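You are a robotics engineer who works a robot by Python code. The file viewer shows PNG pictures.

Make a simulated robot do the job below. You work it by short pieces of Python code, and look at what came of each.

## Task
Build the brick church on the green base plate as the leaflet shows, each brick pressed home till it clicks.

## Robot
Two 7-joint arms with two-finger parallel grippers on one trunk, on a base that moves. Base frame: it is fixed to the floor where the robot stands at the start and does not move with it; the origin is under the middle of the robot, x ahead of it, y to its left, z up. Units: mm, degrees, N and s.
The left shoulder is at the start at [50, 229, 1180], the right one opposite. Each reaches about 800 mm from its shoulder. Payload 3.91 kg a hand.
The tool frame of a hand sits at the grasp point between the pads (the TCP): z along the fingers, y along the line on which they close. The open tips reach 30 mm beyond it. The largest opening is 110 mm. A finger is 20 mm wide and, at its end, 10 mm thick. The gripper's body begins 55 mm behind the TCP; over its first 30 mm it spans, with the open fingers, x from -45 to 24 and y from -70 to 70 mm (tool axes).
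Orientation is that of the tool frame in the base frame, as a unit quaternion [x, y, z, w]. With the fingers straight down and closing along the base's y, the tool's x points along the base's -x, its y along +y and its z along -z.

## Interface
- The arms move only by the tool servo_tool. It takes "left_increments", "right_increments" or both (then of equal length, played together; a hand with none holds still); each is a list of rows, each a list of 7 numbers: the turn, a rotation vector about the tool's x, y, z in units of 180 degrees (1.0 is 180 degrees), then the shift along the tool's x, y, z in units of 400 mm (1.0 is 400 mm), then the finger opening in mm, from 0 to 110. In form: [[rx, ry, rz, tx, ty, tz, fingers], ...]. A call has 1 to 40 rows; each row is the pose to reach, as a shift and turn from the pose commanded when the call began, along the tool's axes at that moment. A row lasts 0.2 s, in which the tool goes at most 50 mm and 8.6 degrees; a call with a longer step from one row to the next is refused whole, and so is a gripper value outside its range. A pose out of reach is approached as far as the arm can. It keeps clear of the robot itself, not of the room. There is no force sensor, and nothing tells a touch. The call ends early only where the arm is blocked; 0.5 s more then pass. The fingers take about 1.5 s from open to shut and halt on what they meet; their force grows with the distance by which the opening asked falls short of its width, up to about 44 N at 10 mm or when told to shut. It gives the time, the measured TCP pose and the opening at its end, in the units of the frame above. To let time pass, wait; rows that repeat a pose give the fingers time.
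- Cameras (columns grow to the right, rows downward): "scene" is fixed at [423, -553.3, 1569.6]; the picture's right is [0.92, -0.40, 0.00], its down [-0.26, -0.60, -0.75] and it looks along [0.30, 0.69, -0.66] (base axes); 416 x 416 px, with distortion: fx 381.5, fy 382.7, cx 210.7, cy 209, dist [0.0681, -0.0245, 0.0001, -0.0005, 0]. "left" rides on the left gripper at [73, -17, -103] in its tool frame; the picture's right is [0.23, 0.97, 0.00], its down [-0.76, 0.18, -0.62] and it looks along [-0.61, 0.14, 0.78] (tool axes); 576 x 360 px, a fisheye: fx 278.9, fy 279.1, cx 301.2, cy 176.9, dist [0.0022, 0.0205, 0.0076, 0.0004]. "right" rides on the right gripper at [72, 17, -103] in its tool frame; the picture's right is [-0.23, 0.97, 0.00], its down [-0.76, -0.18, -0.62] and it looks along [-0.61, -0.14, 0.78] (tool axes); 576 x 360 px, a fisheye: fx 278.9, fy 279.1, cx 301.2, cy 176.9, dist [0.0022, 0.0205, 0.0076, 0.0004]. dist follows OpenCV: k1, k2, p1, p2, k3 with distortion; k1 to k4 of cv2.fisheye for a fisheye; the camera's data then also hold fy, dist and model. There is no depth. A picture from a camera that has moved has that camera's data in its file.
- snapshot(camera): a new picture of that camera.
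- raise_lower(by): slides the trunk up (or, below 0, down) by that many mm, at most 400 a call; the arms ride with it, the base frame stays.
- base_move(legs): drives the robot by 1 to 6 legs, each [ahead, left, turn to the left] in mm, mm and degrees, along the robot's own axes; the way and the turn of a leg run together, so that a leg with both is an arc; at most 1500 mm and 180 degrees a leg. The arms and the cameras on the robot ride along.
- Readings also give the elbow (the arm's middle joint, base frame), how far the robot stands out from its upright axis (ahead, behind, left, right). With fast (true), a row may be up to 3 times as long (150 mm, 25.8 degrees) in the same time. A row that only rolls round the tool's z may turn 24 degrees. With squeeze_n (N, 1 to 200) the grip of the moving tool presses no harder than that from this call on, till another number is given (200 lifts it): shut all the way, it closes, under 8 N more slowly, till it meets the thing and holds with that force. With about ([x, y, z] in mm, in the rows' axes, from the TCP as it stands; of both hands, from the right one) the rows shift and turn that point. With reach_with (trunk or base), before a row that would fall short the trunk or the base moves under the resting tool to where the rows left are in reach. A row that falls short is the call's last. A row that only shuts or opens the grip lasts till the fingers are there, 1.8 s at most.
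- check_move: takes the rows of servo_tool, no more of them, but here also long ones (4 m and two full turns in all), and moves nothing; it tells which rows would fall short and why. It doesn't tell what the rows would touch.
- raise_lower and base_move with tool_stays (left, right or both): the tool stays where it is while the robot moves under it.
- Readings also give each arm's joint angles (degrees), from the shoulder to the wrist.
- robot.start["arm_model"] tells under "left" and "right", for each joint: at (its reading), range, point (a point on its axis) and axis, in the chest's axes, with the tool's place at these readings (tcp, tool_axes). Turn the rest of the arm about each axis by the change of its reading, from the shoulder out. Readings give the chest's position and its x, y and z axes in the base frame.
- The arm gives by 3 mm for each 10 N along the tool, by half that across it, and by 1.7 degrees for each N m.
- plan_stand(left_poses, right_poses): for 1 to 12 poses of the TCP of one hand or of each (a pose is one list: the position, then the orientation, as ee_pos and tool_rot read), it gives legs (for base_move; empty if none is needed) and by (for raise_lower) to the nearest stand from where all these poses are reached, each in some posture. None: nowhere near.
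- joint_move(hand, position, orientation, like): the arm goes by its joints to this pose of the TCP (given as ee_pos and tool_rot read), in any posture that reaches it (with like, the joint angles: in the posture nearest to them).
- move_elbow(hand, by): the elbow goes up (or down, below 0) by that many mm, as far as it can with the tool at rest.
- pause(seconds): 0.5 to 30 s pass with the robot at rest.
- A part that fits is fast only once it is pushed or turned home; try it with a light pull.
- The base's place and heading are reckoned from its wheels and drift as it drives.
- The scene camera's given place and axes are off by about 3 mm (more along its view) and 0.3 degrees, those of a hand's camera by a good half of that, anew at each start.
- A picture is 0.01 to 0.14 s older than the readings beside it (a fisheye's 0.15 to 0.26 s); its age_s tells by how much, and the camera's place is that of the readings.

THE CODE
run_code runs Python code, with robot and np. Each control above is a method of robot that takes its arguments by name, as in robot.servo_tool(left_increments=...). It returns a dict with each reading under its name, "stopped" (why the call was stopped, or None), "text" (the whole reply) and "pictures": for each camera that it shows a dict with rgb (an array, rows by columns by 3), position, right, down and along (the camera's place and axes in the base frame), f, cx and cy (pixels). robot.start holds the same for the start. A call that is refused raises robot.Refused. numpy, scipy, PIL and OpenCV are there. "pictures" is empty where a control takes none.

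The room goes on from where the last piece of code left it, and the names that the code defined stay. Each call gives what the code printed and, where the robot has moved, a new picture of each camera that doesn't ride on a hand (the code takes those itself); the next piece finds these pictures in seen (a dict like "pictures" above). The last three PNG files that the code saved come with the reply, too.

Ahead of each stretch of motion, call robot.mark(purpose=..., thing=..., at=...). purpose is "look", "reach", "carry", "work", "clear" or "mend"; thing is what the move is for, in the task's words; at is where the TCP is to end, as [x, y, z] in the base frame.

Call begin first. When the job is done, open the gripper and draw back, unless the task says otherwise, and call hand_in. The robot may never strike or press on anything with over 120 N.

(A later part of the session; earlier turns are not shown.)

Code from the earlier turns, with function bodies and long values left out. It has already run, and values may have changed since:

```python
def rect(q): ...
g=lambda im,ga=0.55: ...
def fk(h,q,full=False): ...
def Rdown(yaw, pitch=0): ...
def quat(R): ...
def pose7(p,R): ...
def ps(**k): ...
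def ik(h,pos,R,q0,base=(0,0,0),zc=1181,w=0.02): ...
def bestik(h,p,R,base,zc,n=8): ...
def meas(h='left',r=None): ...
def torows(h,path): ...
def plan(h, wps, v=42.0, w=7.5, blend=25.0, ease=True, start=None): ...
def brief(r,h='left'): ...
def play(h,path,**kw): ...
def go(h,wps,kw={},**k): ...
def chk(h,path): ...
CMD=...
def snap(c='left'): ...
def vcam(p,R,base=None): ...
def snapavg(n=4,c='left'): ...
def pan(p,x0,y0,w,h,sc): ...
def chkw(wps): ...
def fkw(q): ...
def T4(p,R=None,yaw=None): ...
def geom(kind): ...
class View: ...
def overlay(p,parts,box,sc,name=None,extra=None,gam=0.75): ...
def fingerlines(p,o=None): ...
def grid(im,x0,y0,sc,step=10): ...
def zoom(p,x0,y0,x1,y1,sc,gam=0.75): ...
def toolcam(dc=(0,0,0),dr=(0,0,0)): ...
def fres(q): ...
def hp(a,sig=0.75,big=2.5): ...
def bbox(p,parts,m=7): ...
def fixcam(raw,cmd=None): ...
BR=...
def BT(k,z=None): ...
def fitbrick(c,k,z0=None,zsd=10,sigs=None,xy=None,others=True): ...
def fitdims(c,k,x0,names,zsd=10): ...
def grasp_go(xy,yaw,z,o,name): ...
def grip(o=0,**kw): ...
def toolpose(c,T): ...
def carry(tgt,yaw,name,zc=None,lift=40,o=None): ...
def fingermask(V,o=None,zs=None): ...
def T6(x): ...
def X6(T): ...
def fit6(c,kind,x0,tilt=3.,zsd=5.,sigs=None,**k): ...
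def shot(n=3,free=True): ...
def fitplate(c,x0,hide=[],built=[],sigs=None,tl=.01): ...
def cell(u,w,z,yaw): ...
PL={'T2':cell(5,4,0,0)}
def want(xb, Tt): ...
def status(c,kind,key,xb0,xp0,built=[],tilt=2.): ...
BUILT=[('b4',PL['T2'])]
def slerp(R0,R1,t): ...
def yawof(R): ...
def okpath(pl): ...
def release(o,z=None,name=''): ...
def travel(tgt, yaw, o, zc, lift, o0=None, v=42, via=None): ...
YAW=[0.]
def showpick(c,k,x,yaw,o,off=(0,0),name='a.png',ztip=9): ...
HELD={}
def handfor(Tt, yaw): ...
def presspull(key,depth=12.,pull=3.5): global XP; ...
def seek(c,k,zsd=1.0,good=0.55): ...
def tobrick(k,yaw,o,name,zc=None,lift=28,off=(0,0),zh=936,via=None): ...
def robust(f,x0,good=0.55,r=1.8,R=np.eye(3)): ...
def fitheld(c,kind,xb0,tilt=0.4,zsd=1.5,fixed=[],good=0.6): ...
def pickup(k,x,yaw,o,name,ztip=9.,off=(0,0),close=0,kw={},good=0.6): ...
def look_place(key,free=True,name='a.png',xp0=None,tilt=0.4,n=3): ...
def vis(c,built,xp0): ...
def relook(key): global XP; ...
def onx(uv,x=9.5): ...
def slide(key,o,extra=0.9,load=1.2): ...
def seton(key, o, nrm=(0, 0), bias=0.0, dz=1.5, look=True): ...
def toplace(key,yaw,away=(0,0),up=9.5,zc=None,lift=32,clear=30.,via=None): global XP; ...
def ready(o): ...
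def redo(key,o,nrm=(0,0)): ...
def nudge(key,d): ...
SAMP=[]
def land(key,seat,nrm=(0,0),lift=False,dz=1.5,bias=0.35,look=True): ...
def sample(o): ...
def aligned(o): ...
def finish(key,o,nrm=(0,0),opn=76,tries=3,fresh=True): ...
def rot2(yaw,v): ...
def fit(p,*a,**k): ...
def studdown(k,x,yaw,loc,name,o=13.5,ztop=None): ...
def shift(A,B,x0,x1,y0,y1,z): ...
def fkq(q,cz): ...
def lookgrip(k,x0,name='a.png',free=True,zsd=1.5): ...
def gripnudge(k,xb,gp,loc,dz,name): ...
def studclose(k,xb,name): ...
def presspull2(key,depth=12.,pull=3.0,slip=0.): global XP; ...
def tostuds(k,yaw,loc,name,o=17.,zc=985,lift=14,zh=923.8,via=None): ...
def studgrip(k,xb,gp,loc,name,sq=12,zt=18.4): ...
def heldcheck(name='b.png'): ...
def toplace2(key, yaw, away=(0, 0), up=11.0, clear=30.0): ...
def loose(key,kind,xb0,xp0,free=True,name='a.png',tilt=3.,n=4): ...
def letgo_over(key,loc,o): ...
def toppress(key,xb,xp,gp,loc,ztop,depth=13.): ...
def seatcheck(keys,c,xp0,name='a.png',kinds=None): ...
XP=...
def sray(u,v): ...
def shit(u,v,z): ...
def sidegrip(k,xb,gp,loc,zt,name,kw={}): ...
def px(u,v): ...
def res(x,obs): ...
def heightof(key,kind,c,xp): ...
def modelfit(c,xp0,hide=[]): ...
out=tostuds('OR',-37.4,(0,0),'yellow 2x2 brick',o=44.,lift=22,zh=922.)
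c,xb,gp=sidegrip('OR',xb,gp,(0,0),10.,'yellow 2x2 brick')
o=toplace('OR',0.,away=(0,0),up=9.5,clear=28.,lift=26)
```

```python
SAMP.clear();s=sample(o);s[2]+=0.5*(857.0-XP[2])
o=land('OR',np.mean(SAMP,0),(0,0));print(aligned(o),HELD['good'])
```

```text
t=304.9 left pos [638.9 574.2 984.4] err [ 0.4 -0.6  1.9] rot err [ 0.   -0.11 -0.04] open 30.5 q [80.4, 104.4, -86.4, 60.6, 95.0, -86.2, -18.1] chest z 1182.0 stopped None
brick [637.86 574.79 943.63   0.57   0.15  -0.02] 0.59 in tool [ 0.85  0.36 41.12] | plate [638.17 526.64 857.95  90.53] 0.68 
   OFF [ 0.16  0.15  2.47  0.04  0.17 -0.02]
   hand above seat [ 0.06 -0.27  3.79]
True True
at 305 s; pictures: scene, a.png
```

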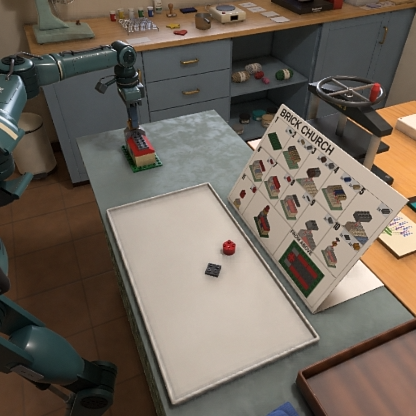

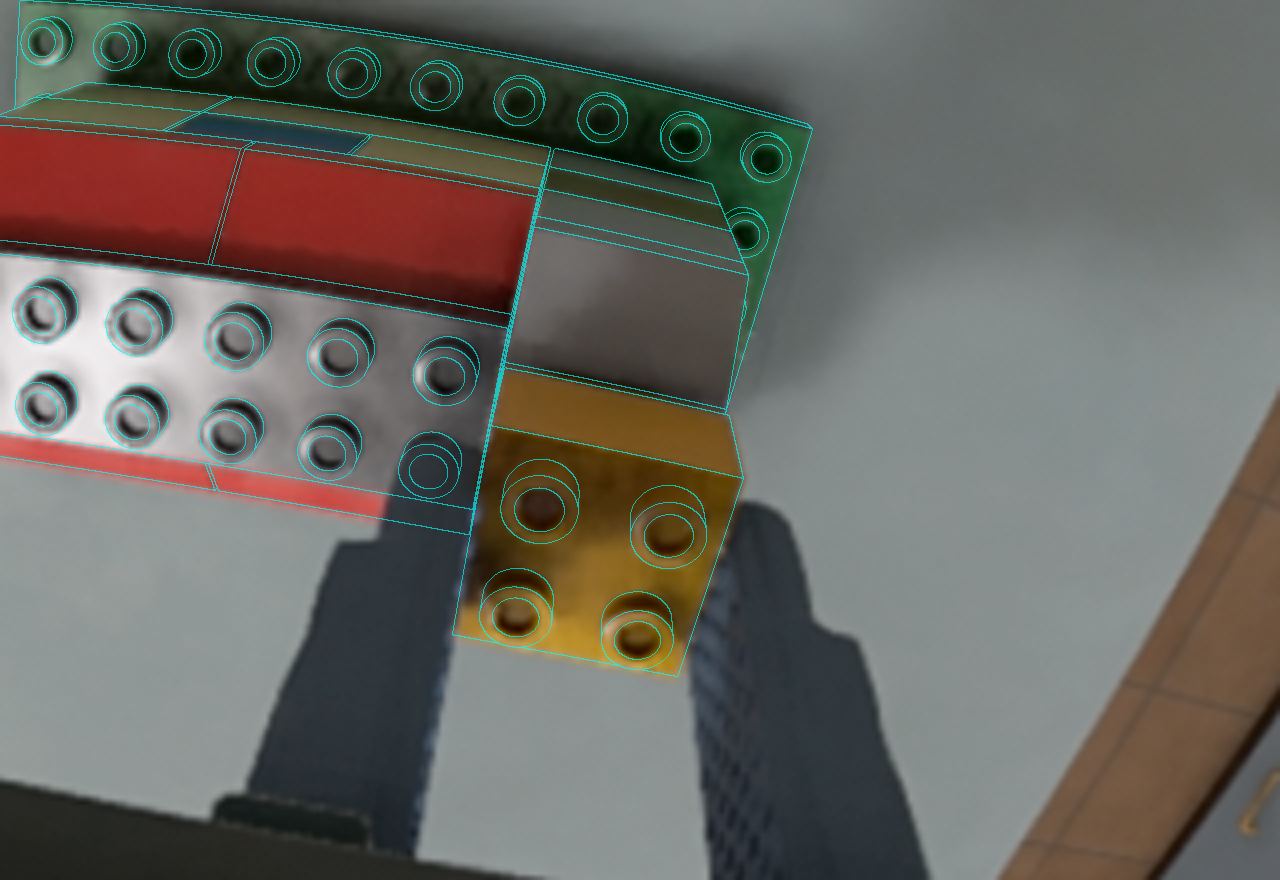

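```python
ok=presspull2('OR',depth=12.,pull=3.0);print(ok)
```

```text
t=306.2 left pos [638.8 574.3 980.7] err [ 0.3 -0.5 11.1] rot err [ 0.12 -0.34  0.07] open 30.5 q [80.2, 104.2, -87.4, 60.2, 95.7, -85.0, -18.3] chest z 1182.1 stopped None
brick [637.41 575.18 939.86   0.55   0.16  -0.08] 0.57 in tool [ 1.01  0.29 40.93] | plate [637.82 527.16 857.59  90.56] 0.67 
   OFF [ 0.07  0.02 -0.93 -0.01  0.18 -0.08]
   hand above seat [-0.35  0.08 -0.82]
t=307.3 left pos [639.  575.2 984.4] err [0.5 0.4 0.4] rot err [ 0.    0.   -0.04] open 30.5 q [80.0, 104.4, -86.1, 60.7, 95.0, -86.1, -18.0] chest z 1180.3 stopped None
brick [638.33 575.27 943.75   0.49   0.11   0.28] 0.57 in tool [ 1.06  0.27 40.85] | plate [638.52 527.3  861.43  90.48] 0.68 
   OFF [ 0.21 -0.02 -0.89  0.01  0.11  0.28]
   hand above seat [0.84 0.25 3.56]
   FAST
True
at 307 s; pictures: scene, b.png, a.png
```

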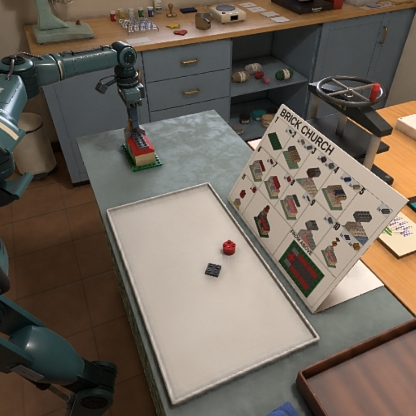

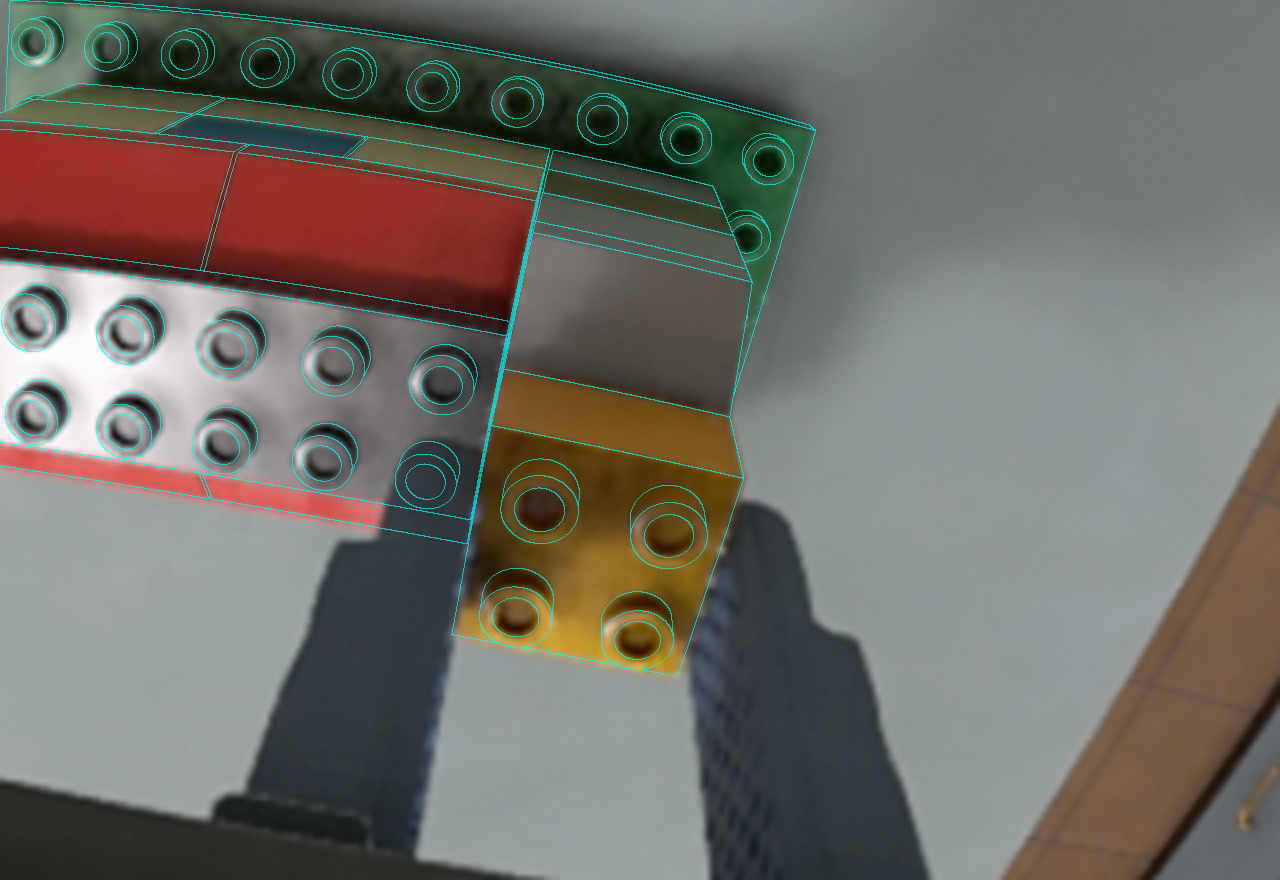

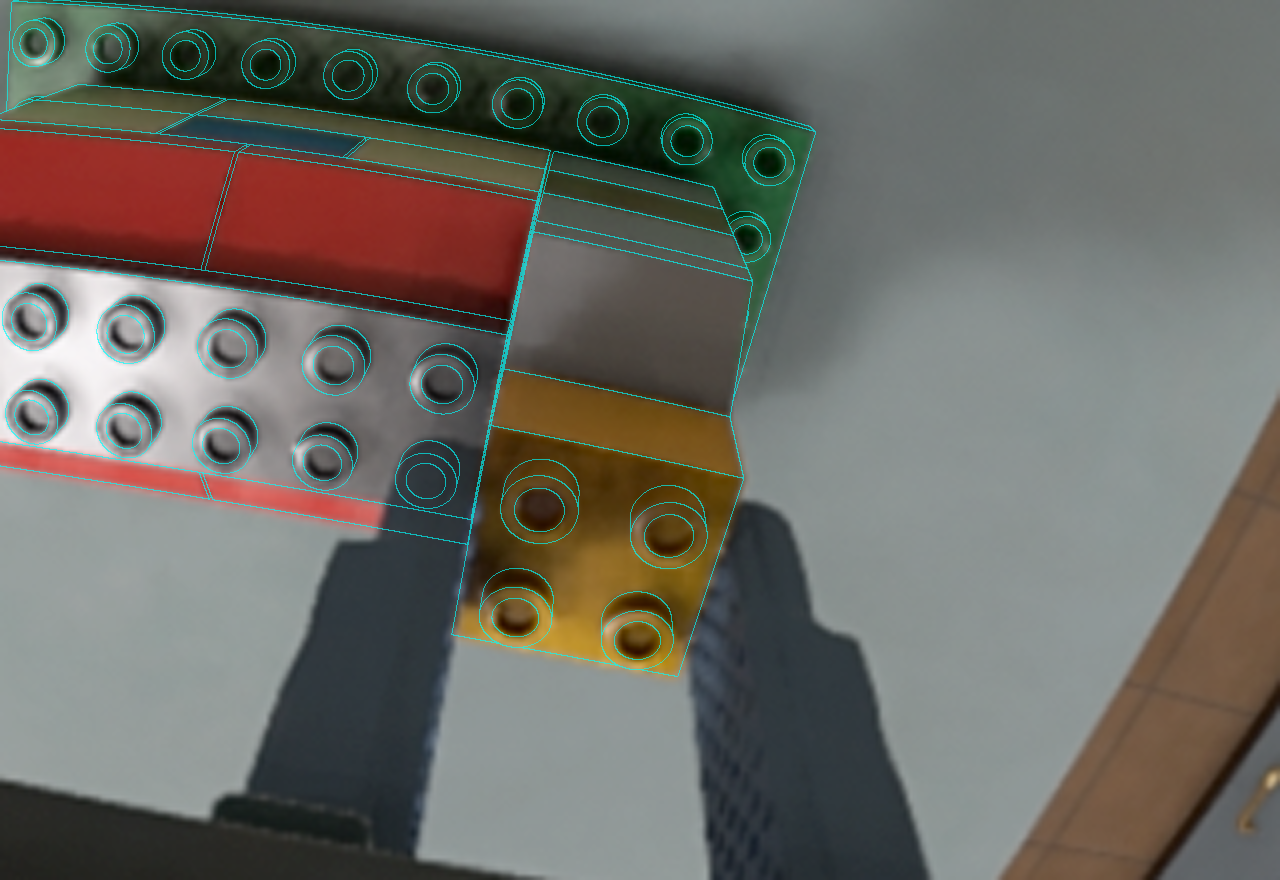

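```python
release(44,HELD['seat'][2]-0.3,HELD['name'])
YAW[0]=yawof(CMD['left'][1])
out=tostuds('P22',-41.,(0,0),'dark grey 2x2 plate',o=44.,lift=22,zh=913.)
if out: c,xb,gp=out
print(XP)
```

```text
t=308.2 left pos [639.5 574.8 980.1] err [ 1.   0.  -0.6] rot err [ 0.    0.   -0.04] open 44.1 q [79.9, 104.4, -86.7, 60.9, 95.4, -85.6, -17.9] chest z 1180.5 stopped None
t=312.9 left pos [663.1 -20.9 912.7] err [ 2.6 -1.4 -0.3] rot err [-0.24  0.33  0.04] open 44.1 q [78.4, 48.2, -88.7, 98.4, 81.5, -83.8, 34.9] chest z 1181.5 stopped None
brick [658.77 -20.97 862.68  48.74  -0.45  -0.35] 0.57 tips in brick [ 2.16 -0.42 18.31] fk [662.5 -19.9 912.3]
[637.68295337 527.04810262 856.69744143  90.47878952   0.           0.        ]
at 313 s; pictures: scene, a.png
```

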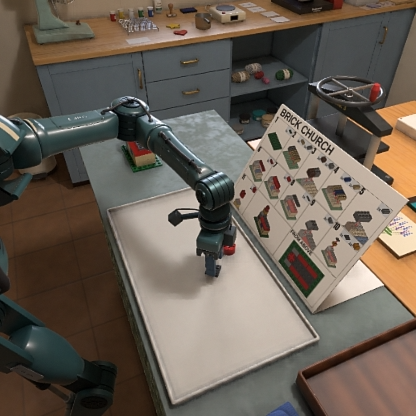

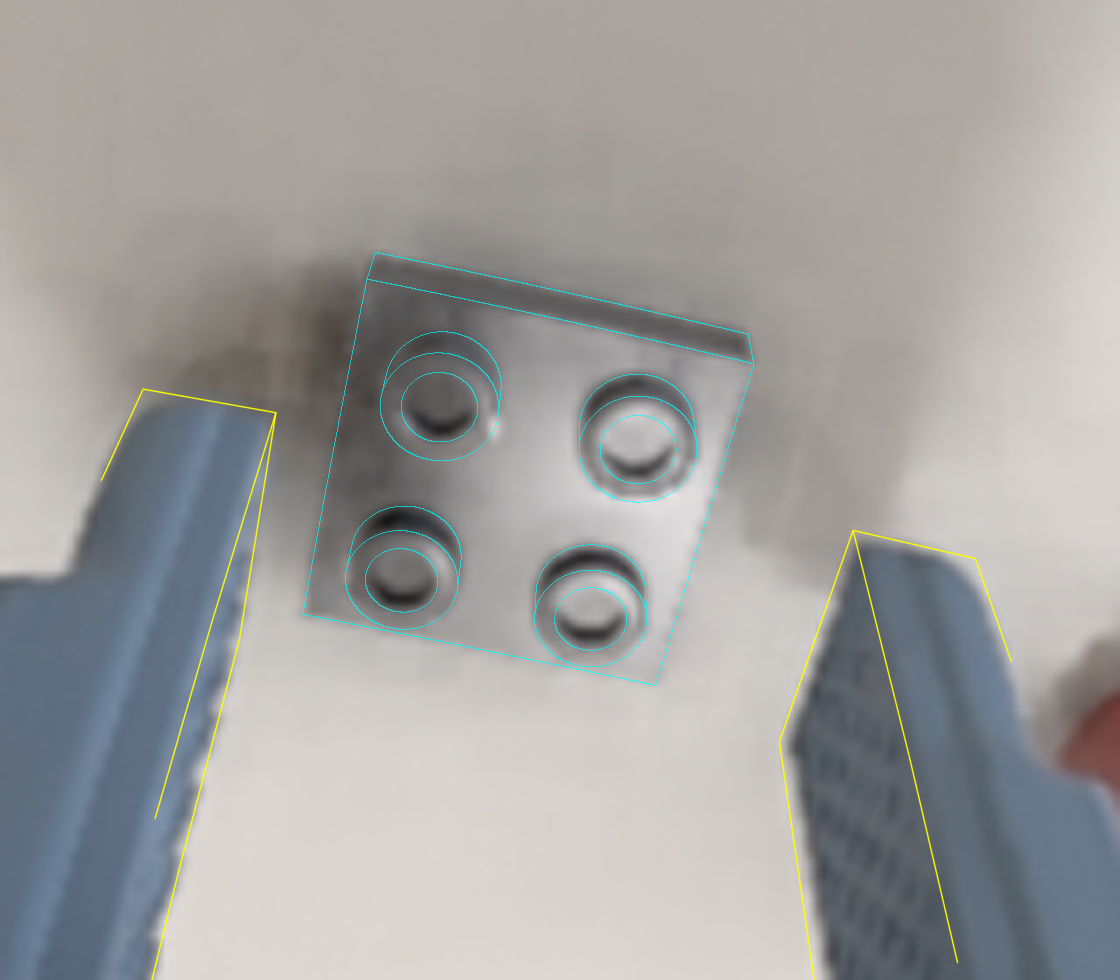

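```python
c,xb,gp=gripnudge('P22',xb,gp,(0,0),-(gp[2]-3.0),'dark grey 2x2 plate')
```

```text
t=314.6 left pos [660.6 -20.3 895.8] err [ 1.8  0.6 -1.9] rot err [-0.24  0.33  0.04] open 44.1 q [76.7, 47.7, -89.2, 98.0, 80.1, -82.3, 35.2] chest z 1181.5 stopped None
brick [659.11 -21.09 862.11  48.78  -0.47  -0.31] 0.42 tips in brick [-0.24  0.48  3.59] fk [659.8 -21.2 896.8]
at 315 s; pictures: scene, a.png
```

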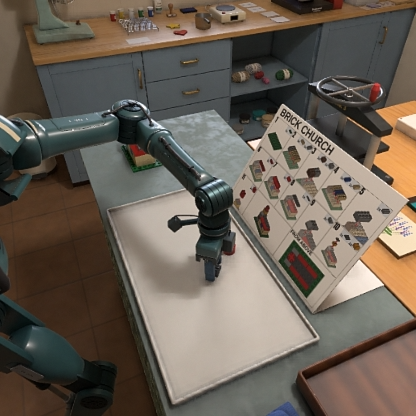

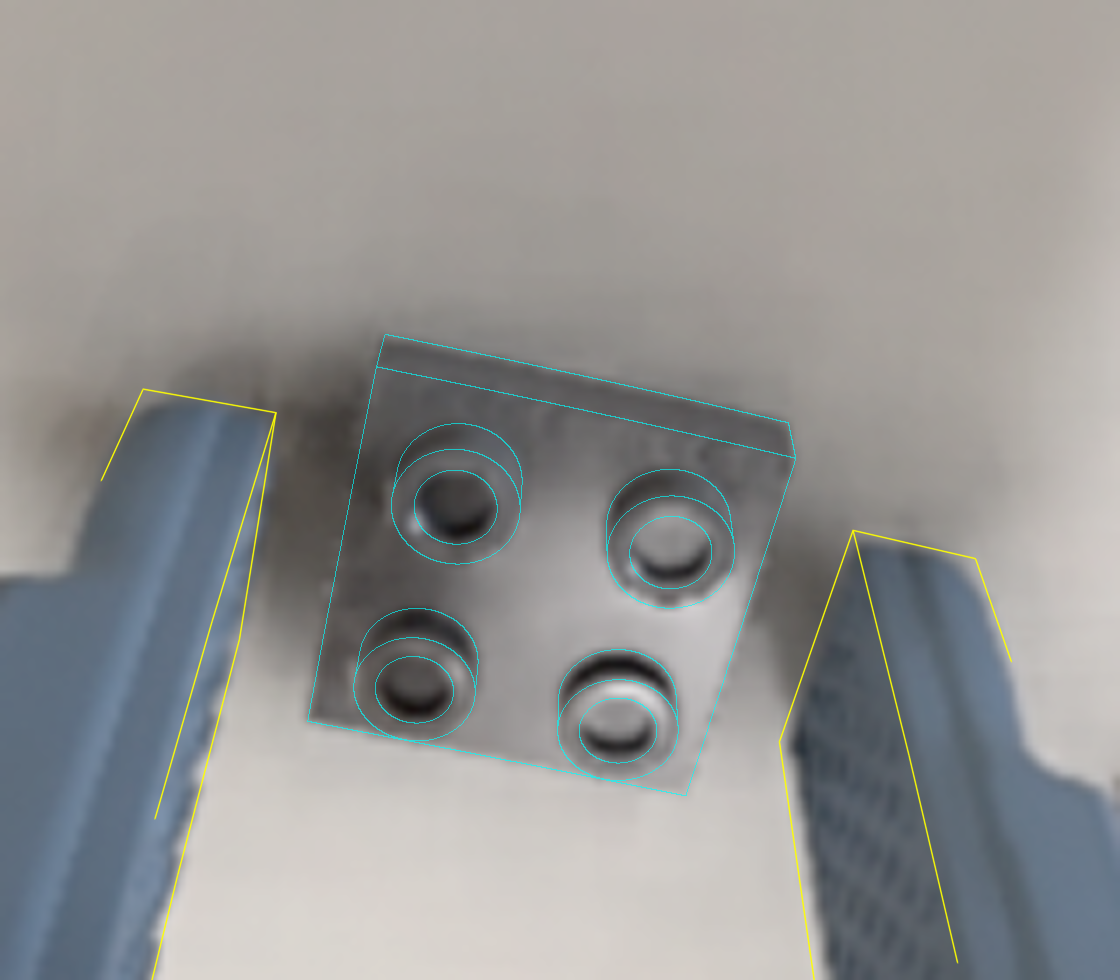

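```python
p,R=CMD['left'];q=p+np.r_[rot2(xb[3],[0,-0.3]),-1.3]
robot.mark(purpose='reach',thing='dark grey 2x2 plate',at=q.round(1).tolist())
play('left',[(q,R,41),(q,R,0)])
c,xb,gp=lookgrip('P22',xb)
HELD.update(k='P22',kind='p2',HT=toolpose(c,T6(xb)),name='dark grey 2x2 plate',c=c,xb=xb);HELD.pop('xp',None);print(HELD['HT'].round(3))
```

```text
t=315.3 left pos [659.8 -22.1 896.7] err [ 0.8 -1.1  0.3] rot err [-0.24  0.33  0.04] open 30.5 q [76.6, 47.6, -89.2, 97.9, 80.1, -82.2, 35.2] chest z 1181.5 stopped None
brick [659.47 -21.17 862.55  49.05  -0.48  -0.14] 0.43 tips in brick [-0.43  0.49  1.85] fk [659.6 -21.8 896. ]
[[ 0.     1.     0.01  -0.505]
 [ 1.    -0.    -0.009  0.451]
 [-0.009  0.01  -1.    33.846]
 [ 0.     0.     0.     1.   ]]
at 315 s; pictures: scene, a.png
```

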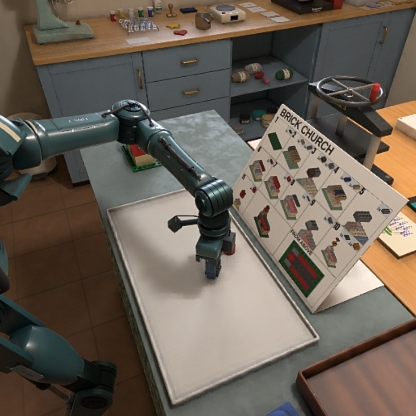

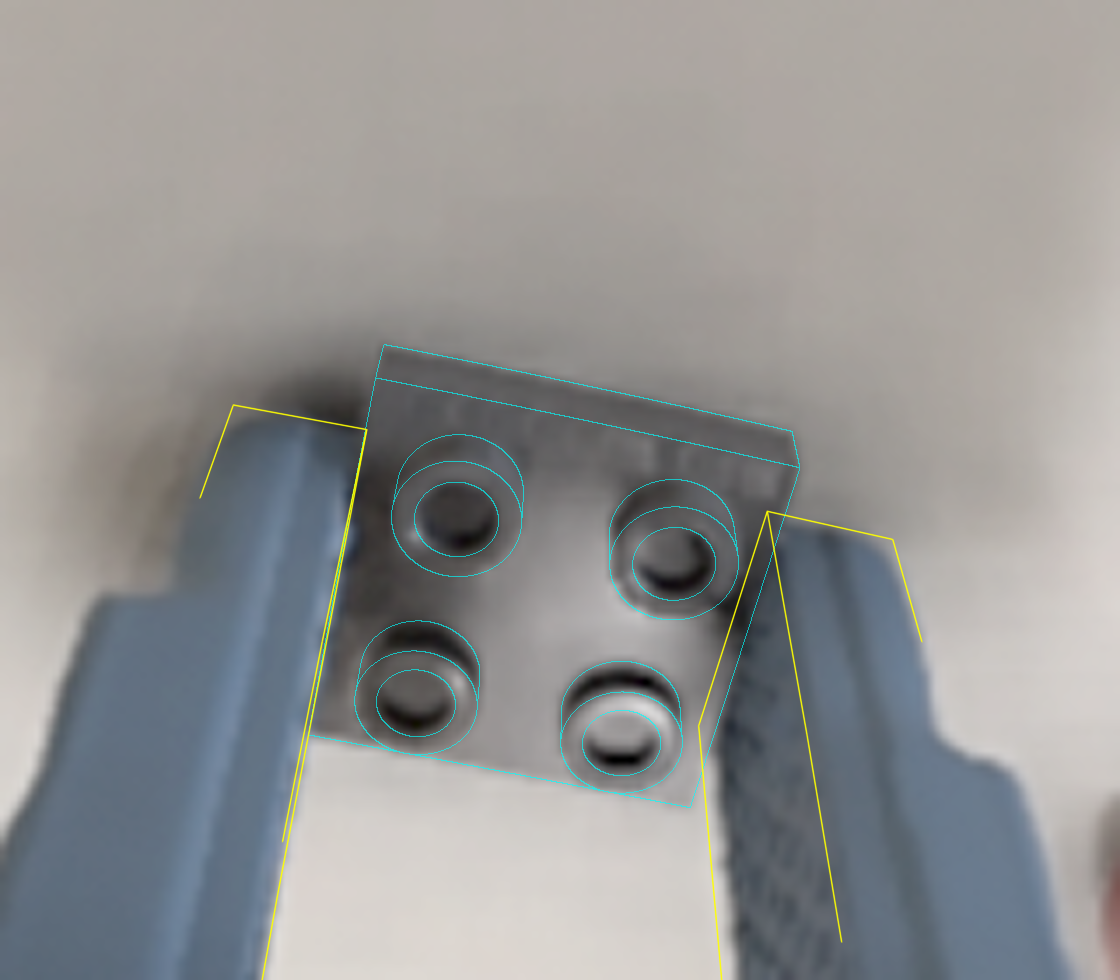

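```python
del BR['P22']
o=toplace('P22',0.,away=(0,0),up=9.5,clear=28.,lift=28)
print(HELD['good'])
```

```text
t=320.1 left pos [ 636.2  575.2 1002.9] err [-0.6  0.6  0.2] rot err [-0.    0.11 -0.12] open 30.5 q [83.3, 104.9, -84.4, 61.3, 91.9, -90.1, -18.0] chest z 1183.1 stopped None
brick [637.24 574.96 968.73  90.23  -0.8   -0.54] 0.59 in tool [-0.53  0.38 34.01] | plate [638.19 527.52 856.9   90.39] 0.66 
   OFF [-0.62 -0.56  9.43 -0.15 -0.79 -0.54]
True
at 320 s; pictures: scene, a.png
```

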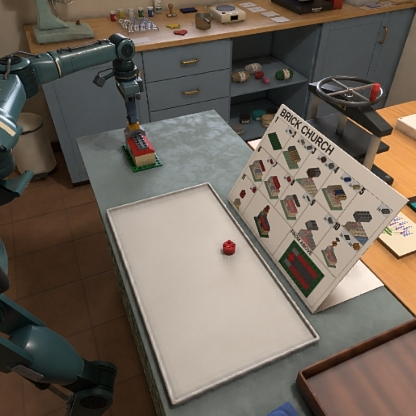

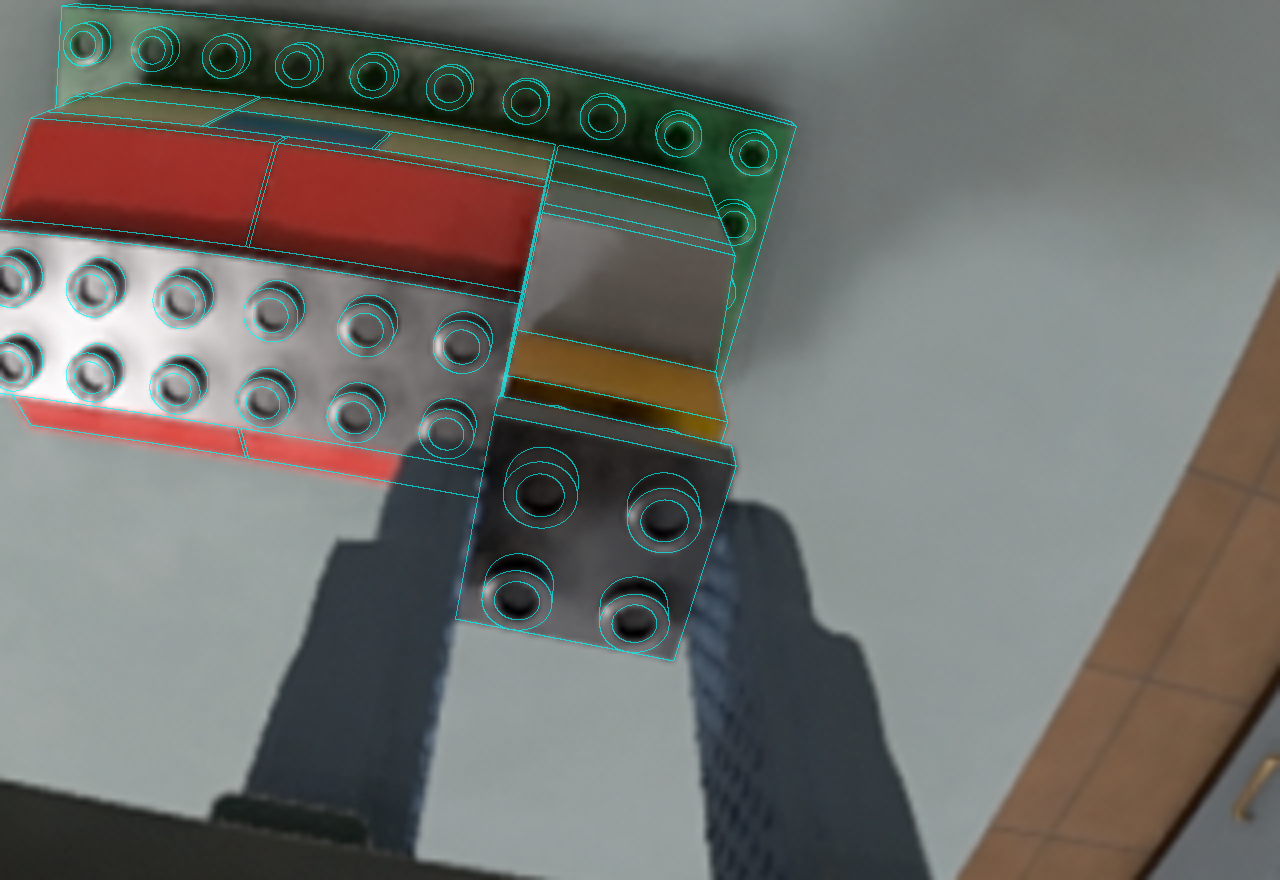

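```python
SAMP.clear();s=sample(o);s[2]+=0.5*(857.0-XP[2])
o=land('P22',np.mean(SAMP,0),(0,0));print(aligned(o),HELD['good'])
```

```text
t=321.4 left pos [637.7 574.3 996.7] err [ 0.3 -0.8  1.8] rot err [ 0.   -0.11 -0.04] open 30.5 q [83.0, 104.6, -85.8, 60.9, 92.7, -88.6, -17.7] chest z 1183.2 stopped None
brick [638.06 575.25 962.61  90.64  -0.94  -0.45] 0.63 in tool [-0.37  0.34 33.79] | plate [638.12 527.16 857.68  90.37] 0.67 
   OFF [ 0.27  0.08  2.53  0.28 -0.93 -0.45]
   hand above seat [ 0.3  -0.29  3.04]
True True
at 321 s; pictures: scene, a.png
```

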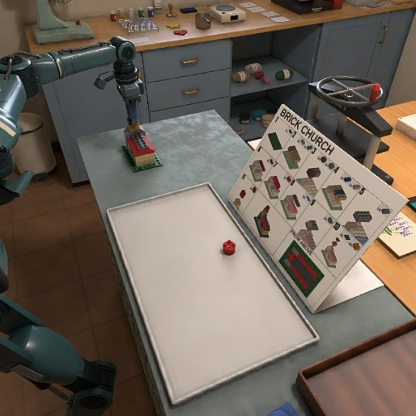

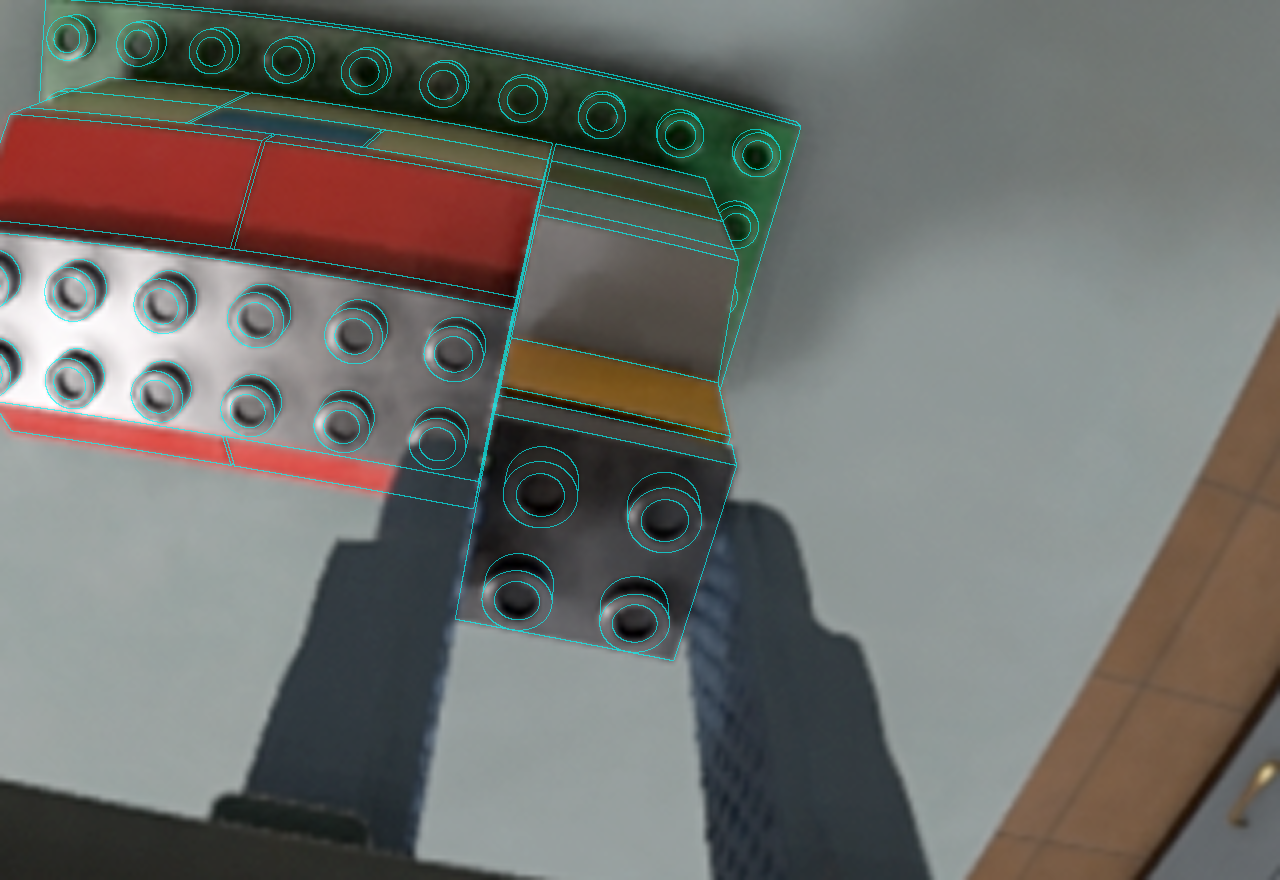

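```python
ok=presspull2('P22',depth=10.,pull=2.6);print(ok)
```

```text
t=322.4 left pos [638.  574.3 992.1] err [ 0.6 -0.8  8.5] rot err [ 0.12 -0.11  0.07] open 30.5 q [82.8, 104.4, -86.7, 60.5, 93.4, -87.5, -18.0] chest z 1184.8 stopped None
brick [638.34 575.24 958.9   90.57  -0.93  -0.33] 0.61 in tool [-0.46  0.34 33.83] | plate [638.22 527.55 857.82  90.34] 0.67 
   OFF [ 0.42 -0.31 -1.32  0.23 -0.92 -0.33]
   hand above seat [ 0.36 -0.3  -0.89]
   NOT SEATED
False
at 322 s; pictures: scene, b.png
```

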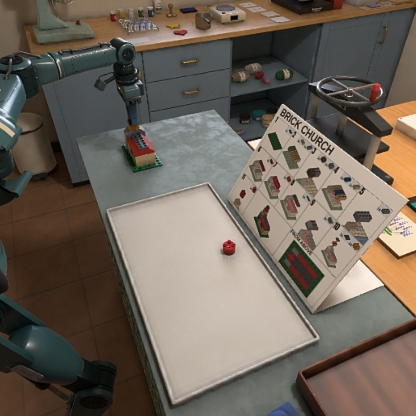

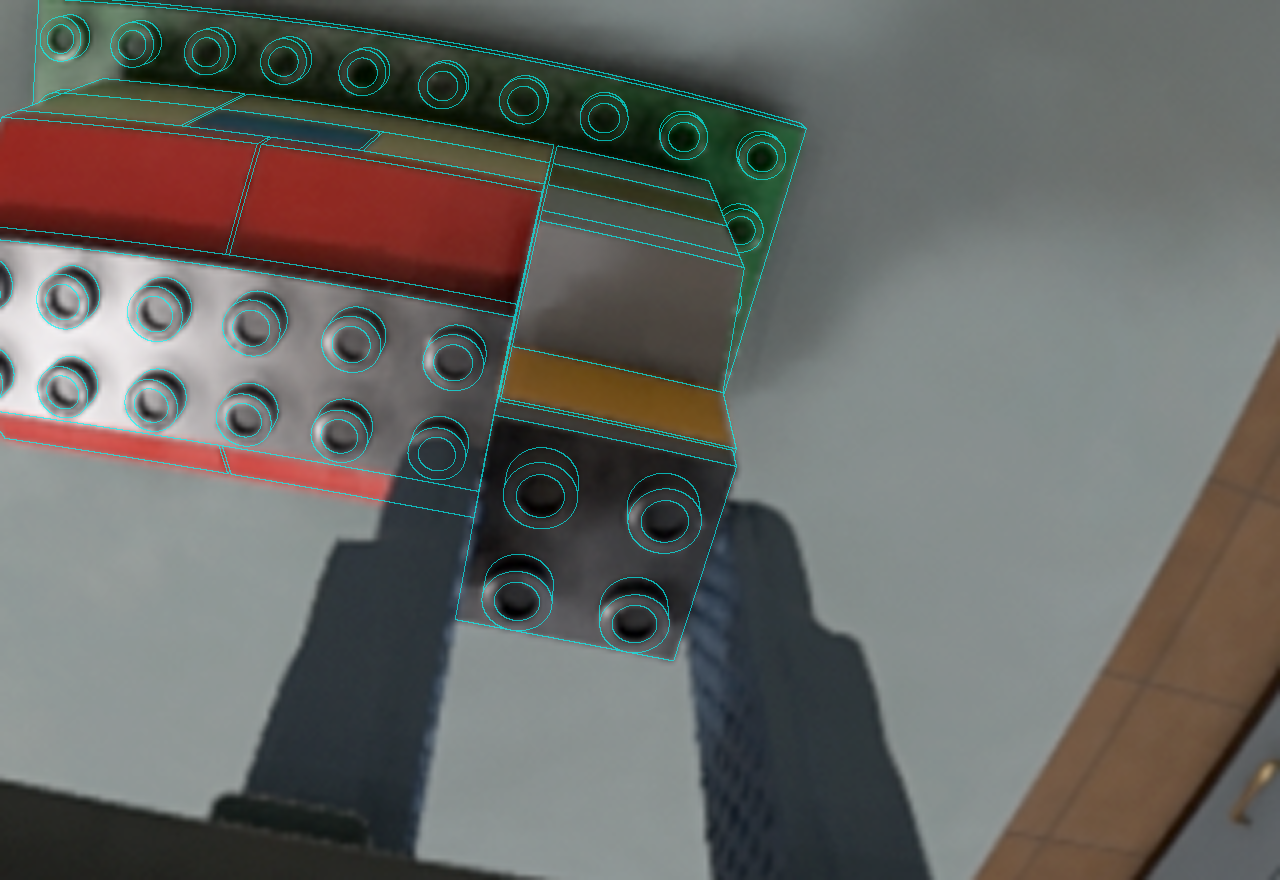

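```python
seat,R=HELD['seat'],HELD['R'];seat[2]-=0.7
robot.mark(purpose='work',thing='pull lightly: '+HELD['name'],at=(seat+[0,0,2.8]).round(1).tolist())
go('left',[(seat+[0,0,2.8],R,None,8)])
c,xb,xp,o=look_place('P22',free=False,xp0=np.array([638.3,527.5,860,90.35,0,0]));print((c['pm']-seat).round(2));heightof('P22','p2',c,xp)
```

```text
t=323.5 left pos [637.2 574.2 996.5] err [-0.2 -0.9  0.8] rot err [0.23 0.12 0.07] open 30.5 q [83.8, 104.6, -85.7, 61.1, 91.9, -89.3, -17.5] chest z 1179.4 stopped None
brick [637.59 575.59 961.47  90.67  -0.61  -0.44] 0.6 in tool [-0.65  0.36 34.13] | plate [637.09 527.96 860.28  90.3 ] 0.67 
   OFF [ 0.74 -0.36 -1.22  0.37 -0.61 -0.44]
[-0.37 -0.05  2.68]
   P22 height -0.09 tilts [ 0.33 -1.59] 0.5
at 324 s; pictures: scene, a.png
```

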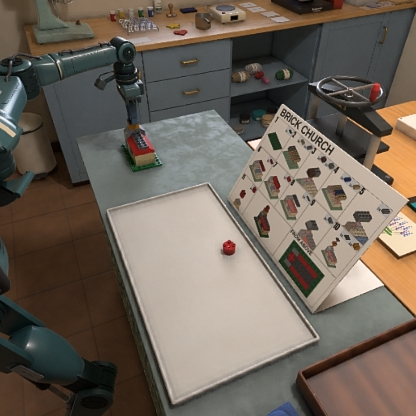

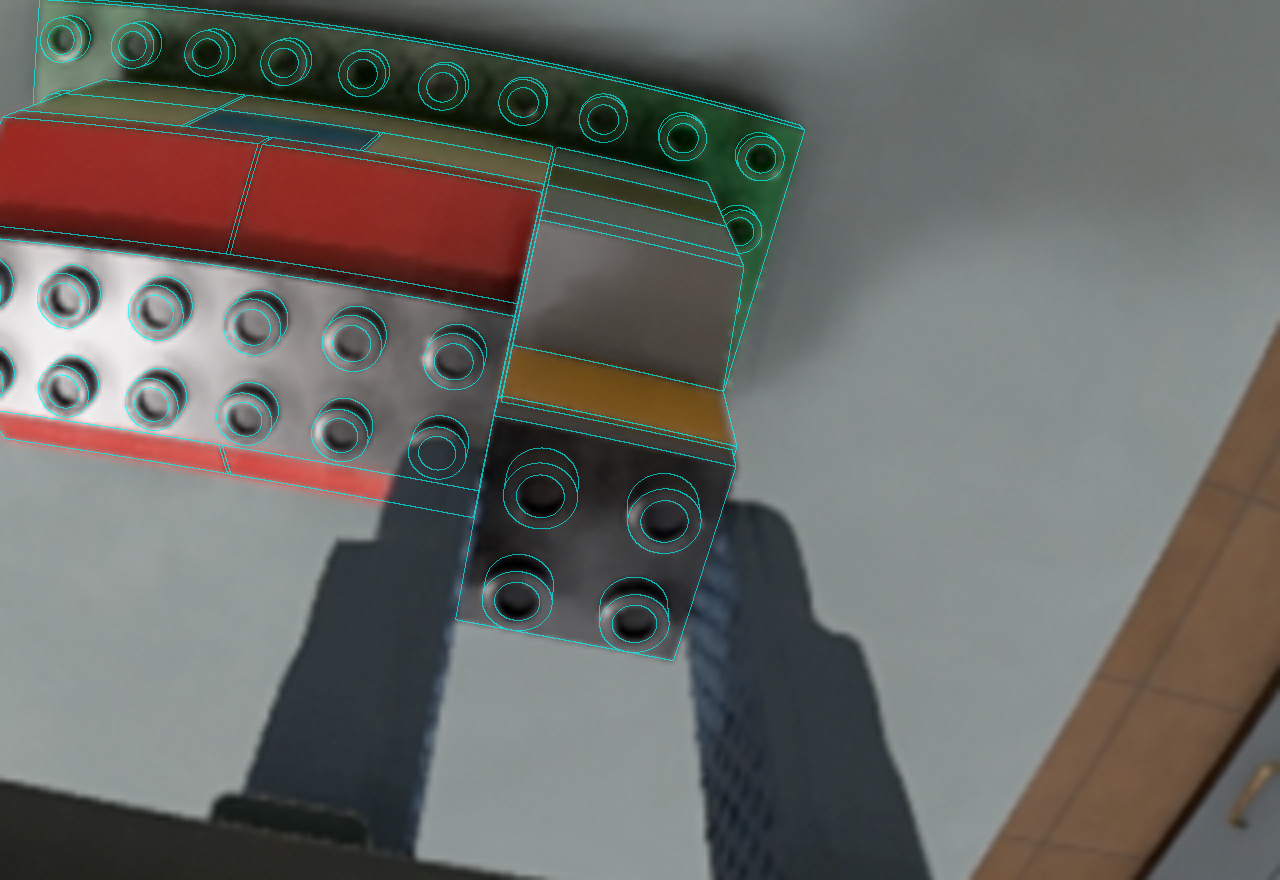

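```python
BUILT.append(('p2',PL['P22']));XP[:4]=[637.9,527.8,857.,90.33]
release(44,HELD['seat'][2]+0.0,HELD['name'])
YAW[0]=yawof(CMD['left'][1])
out=tostuds('RD',18.8,(0,0),'red round 2x2 brick',o=44.,lift=17,zh=922.)
if out: c,xb,gp=out
```

```text
t=324.2 left pos [638.4 576.2 993.6] err [1.  1.1 0.7] rot err [0.23 0.   0.07] open 43.7 q [83.8, 104.6, -86.1, 61.0, 92.2, -88.9, -17.6] chest z 1179.6 stopped None
t=329.0 left pos [721.2  23.5 921.6] err [ 0.   0.8 -0.4] rot err [ 0.11  0.02 -0.16] open 43.7 q [80.9, 51.0, -89.5, 88.1, 84.5, -83.3, 81.3] chest z 1183.3 stopped None
brick [720.57  21.75 862.73  19.44   0.01  -0.03] 0.52 tips in brick [ 0.87  0.69 27.27] fk [721.6  22.8 922.9]
at 329 s; pictures: scene, a.png
```

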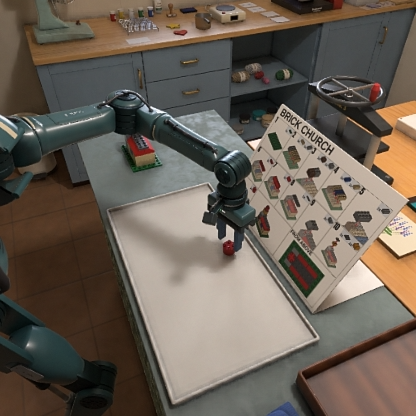

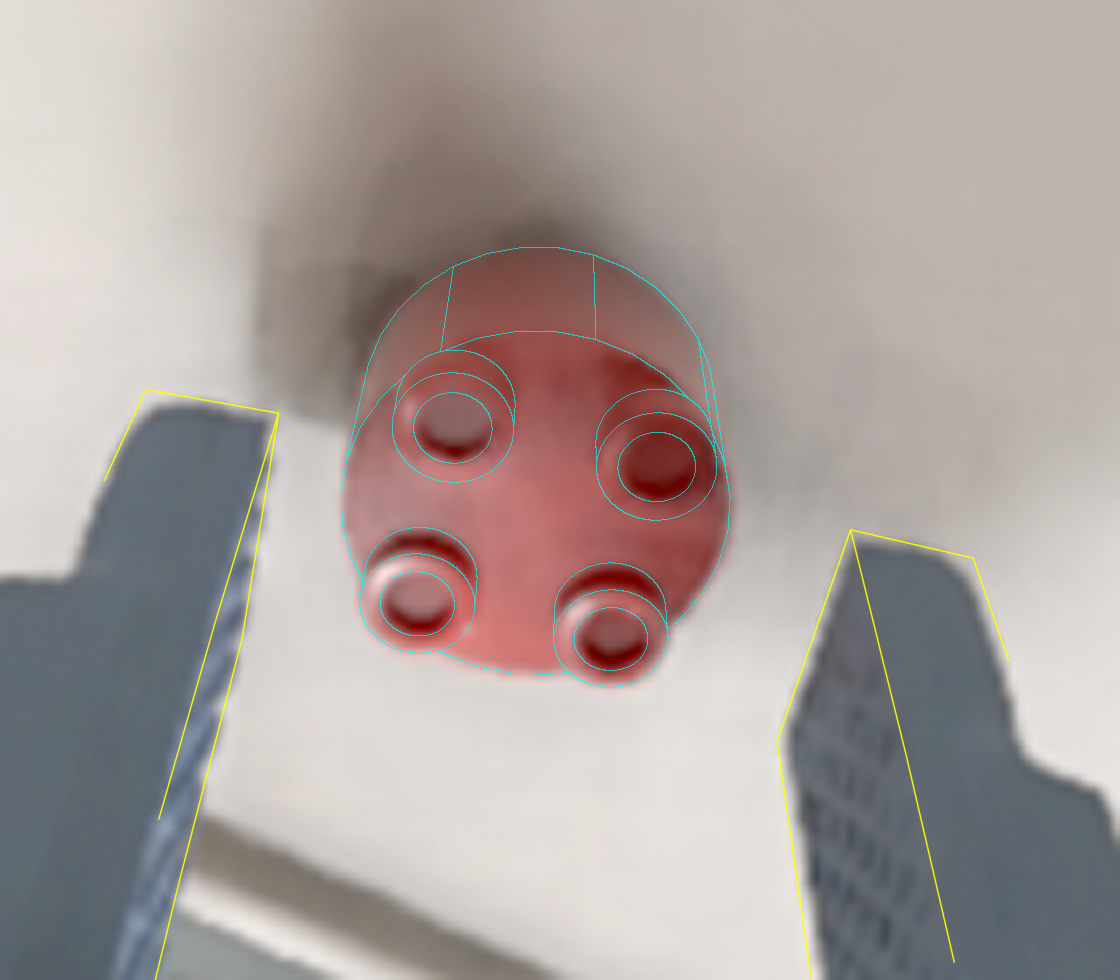

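```python
c,xb,gp=sidegrip('RD',xb,gp,(0,0),7.,'red round 2x2 brick')
```

```text
t=331.1 left pos [720.8  21.4 902.4] err [ 0.2 -0.3  0.7] rot err [0.21 0.15 0.01] open 30.3 q [78.8, 50.2, -89.9, 87.0, 83.2, -81.2, 82.0] chest z 1183.3 stopped None
brick [720.49  22.18 861.21  18.97  -0.14  -0.2 ] 0.46 tips in brick [-0.06 -0.37  8.52] fk [721.7  21.1 903.3]
[[-1.    -0.009  0.004 -0.095]
 [-0.009  1.     0.006  0.318]
 [-0.004  0.006 -1.    40.517]
 [ 0.     0.     0.     1.   ]]
at 331 s; pictures: scene, a.png
```

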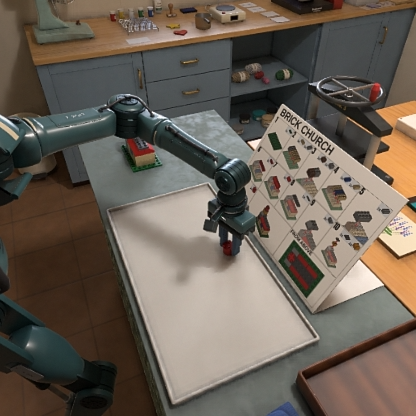

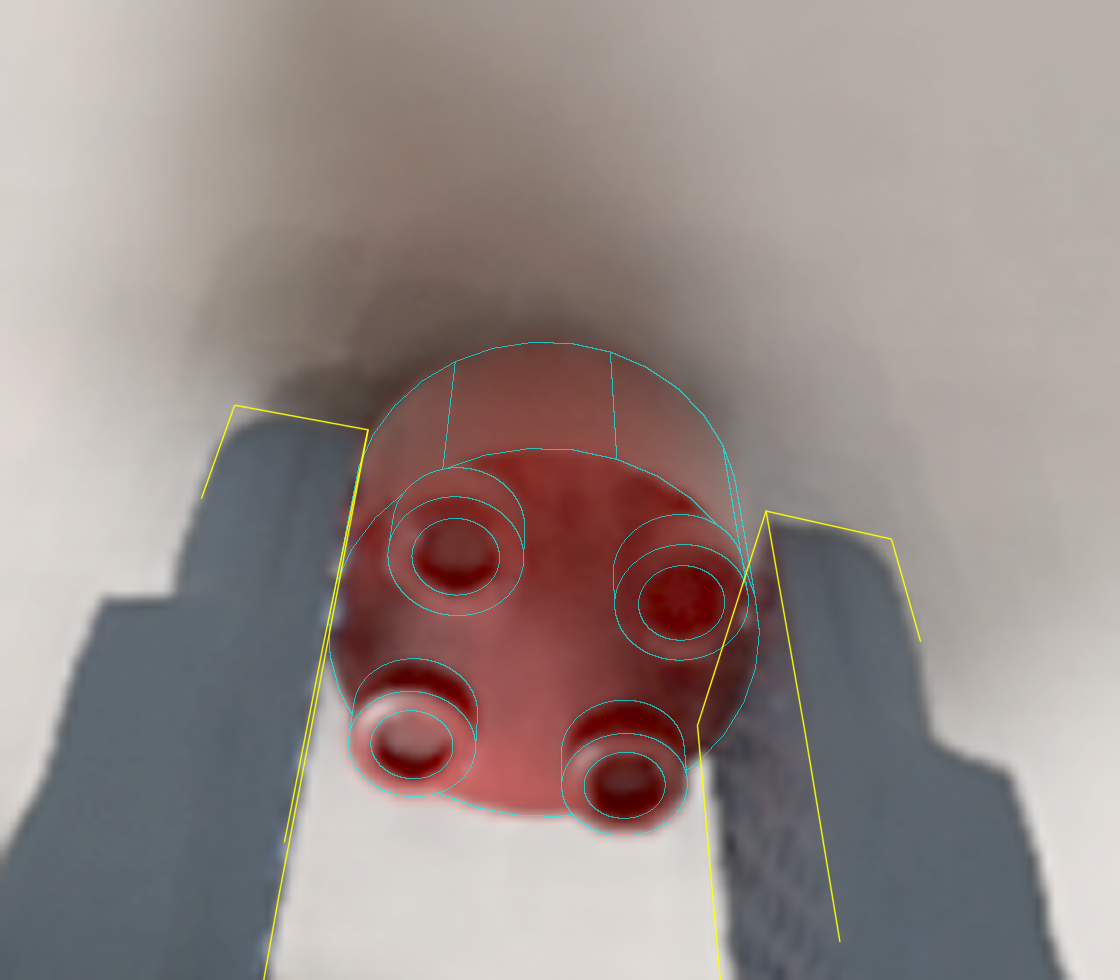

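```python
del BR['RD']
o=toplace('RD',0.,away=(0,0),up=9.5,clear=28.,lift=24)
print(HELD['good'])
```

```text
t=335.8 left pos [ 637.6  574.8 1016.5] err [ 0.1 -0.7  0.7] rot err [0.   0.   0.06] open 30.3 q [87.1, 104.7, -83.4, 61.1, 88.9, -93.7, -17.4] chest z 1182.8 stopped None
brick [637.21 575.78 975.82   0.68  -0.23   0.13] 0.57 in tool [ 0.32  0.32 40.  ] | plate [638.7  529.28 857.52  90.45] 0.64 
   OFF [-1.1  -1.5   9.51  0.24 -0.22  0.12]
True
at 336 s; pictures: scene, a.png
```

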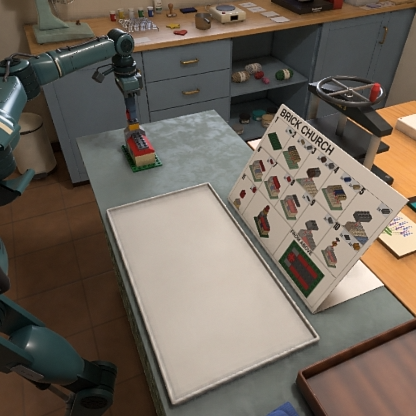

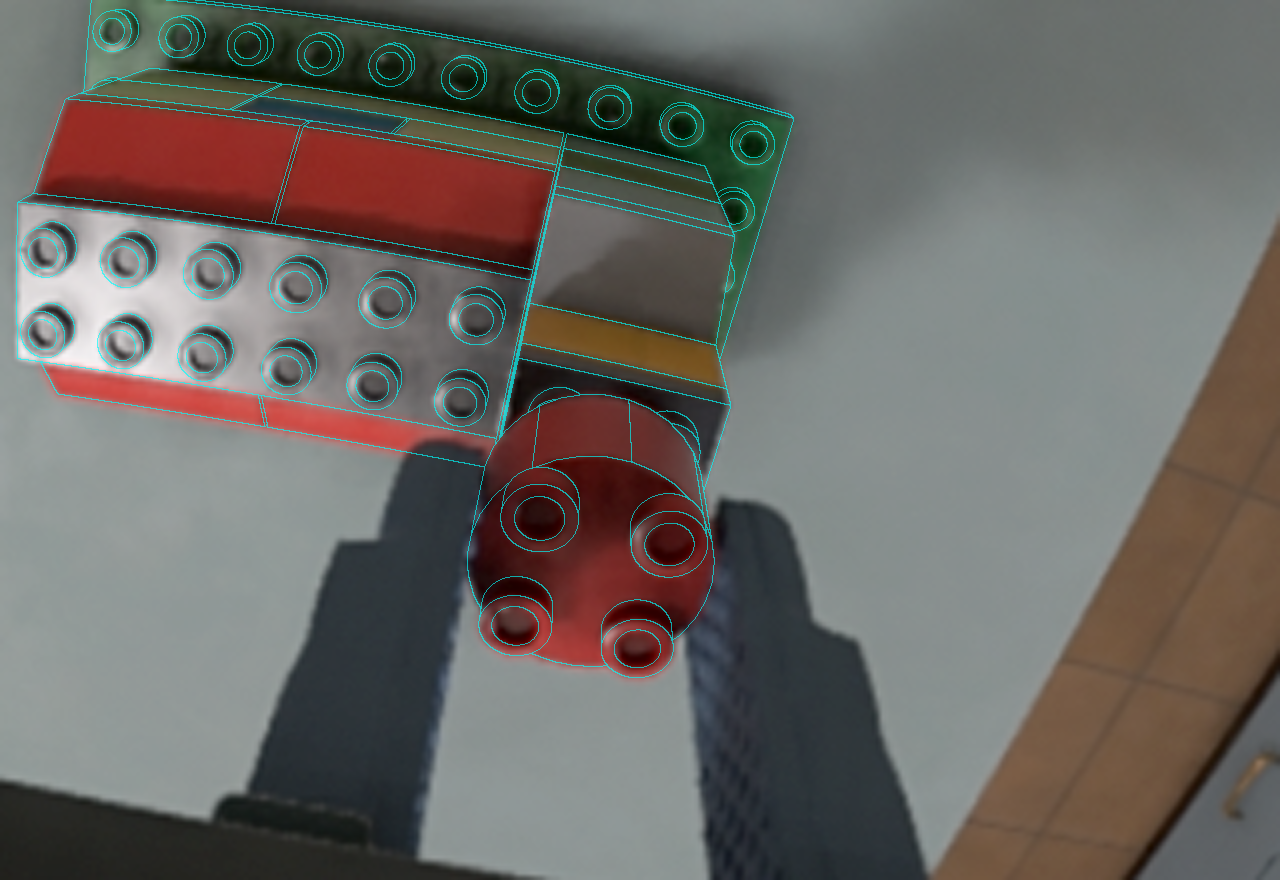

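```python
SAMP.clear();s=sample(o);s[2]+=0.5*(857.0-XP[2])
o=land('RD',np.mean(SAMP,0),(0,0));print(aligned(o),HELD['good'])
```

```text
t=337.1 left pos [ 638.9  576.5 1008.9] err [ 0.3 -0.5  1.3] rot err [-0.11 -0.    0.3 ] open 30.3 q [86.9, 104.2, -84.9, 60.1, 89.8, -92.1, -18.0] chest z 1182.9 stopped None
brick [637.99 575.84 969.07   0.53  -0.57   0.27] 0.58 in tool [ 0.47  0.21 39.89] | plate [637.96 527.2  858.12  90.47] 0.66 
   OFF [ 0.44  0.63  2.16  0.06 -0.56  0.26]
   hand above seat [-0.2  -1.24  2.91]
False True
at 337 s; pictures: scene, a.png
```

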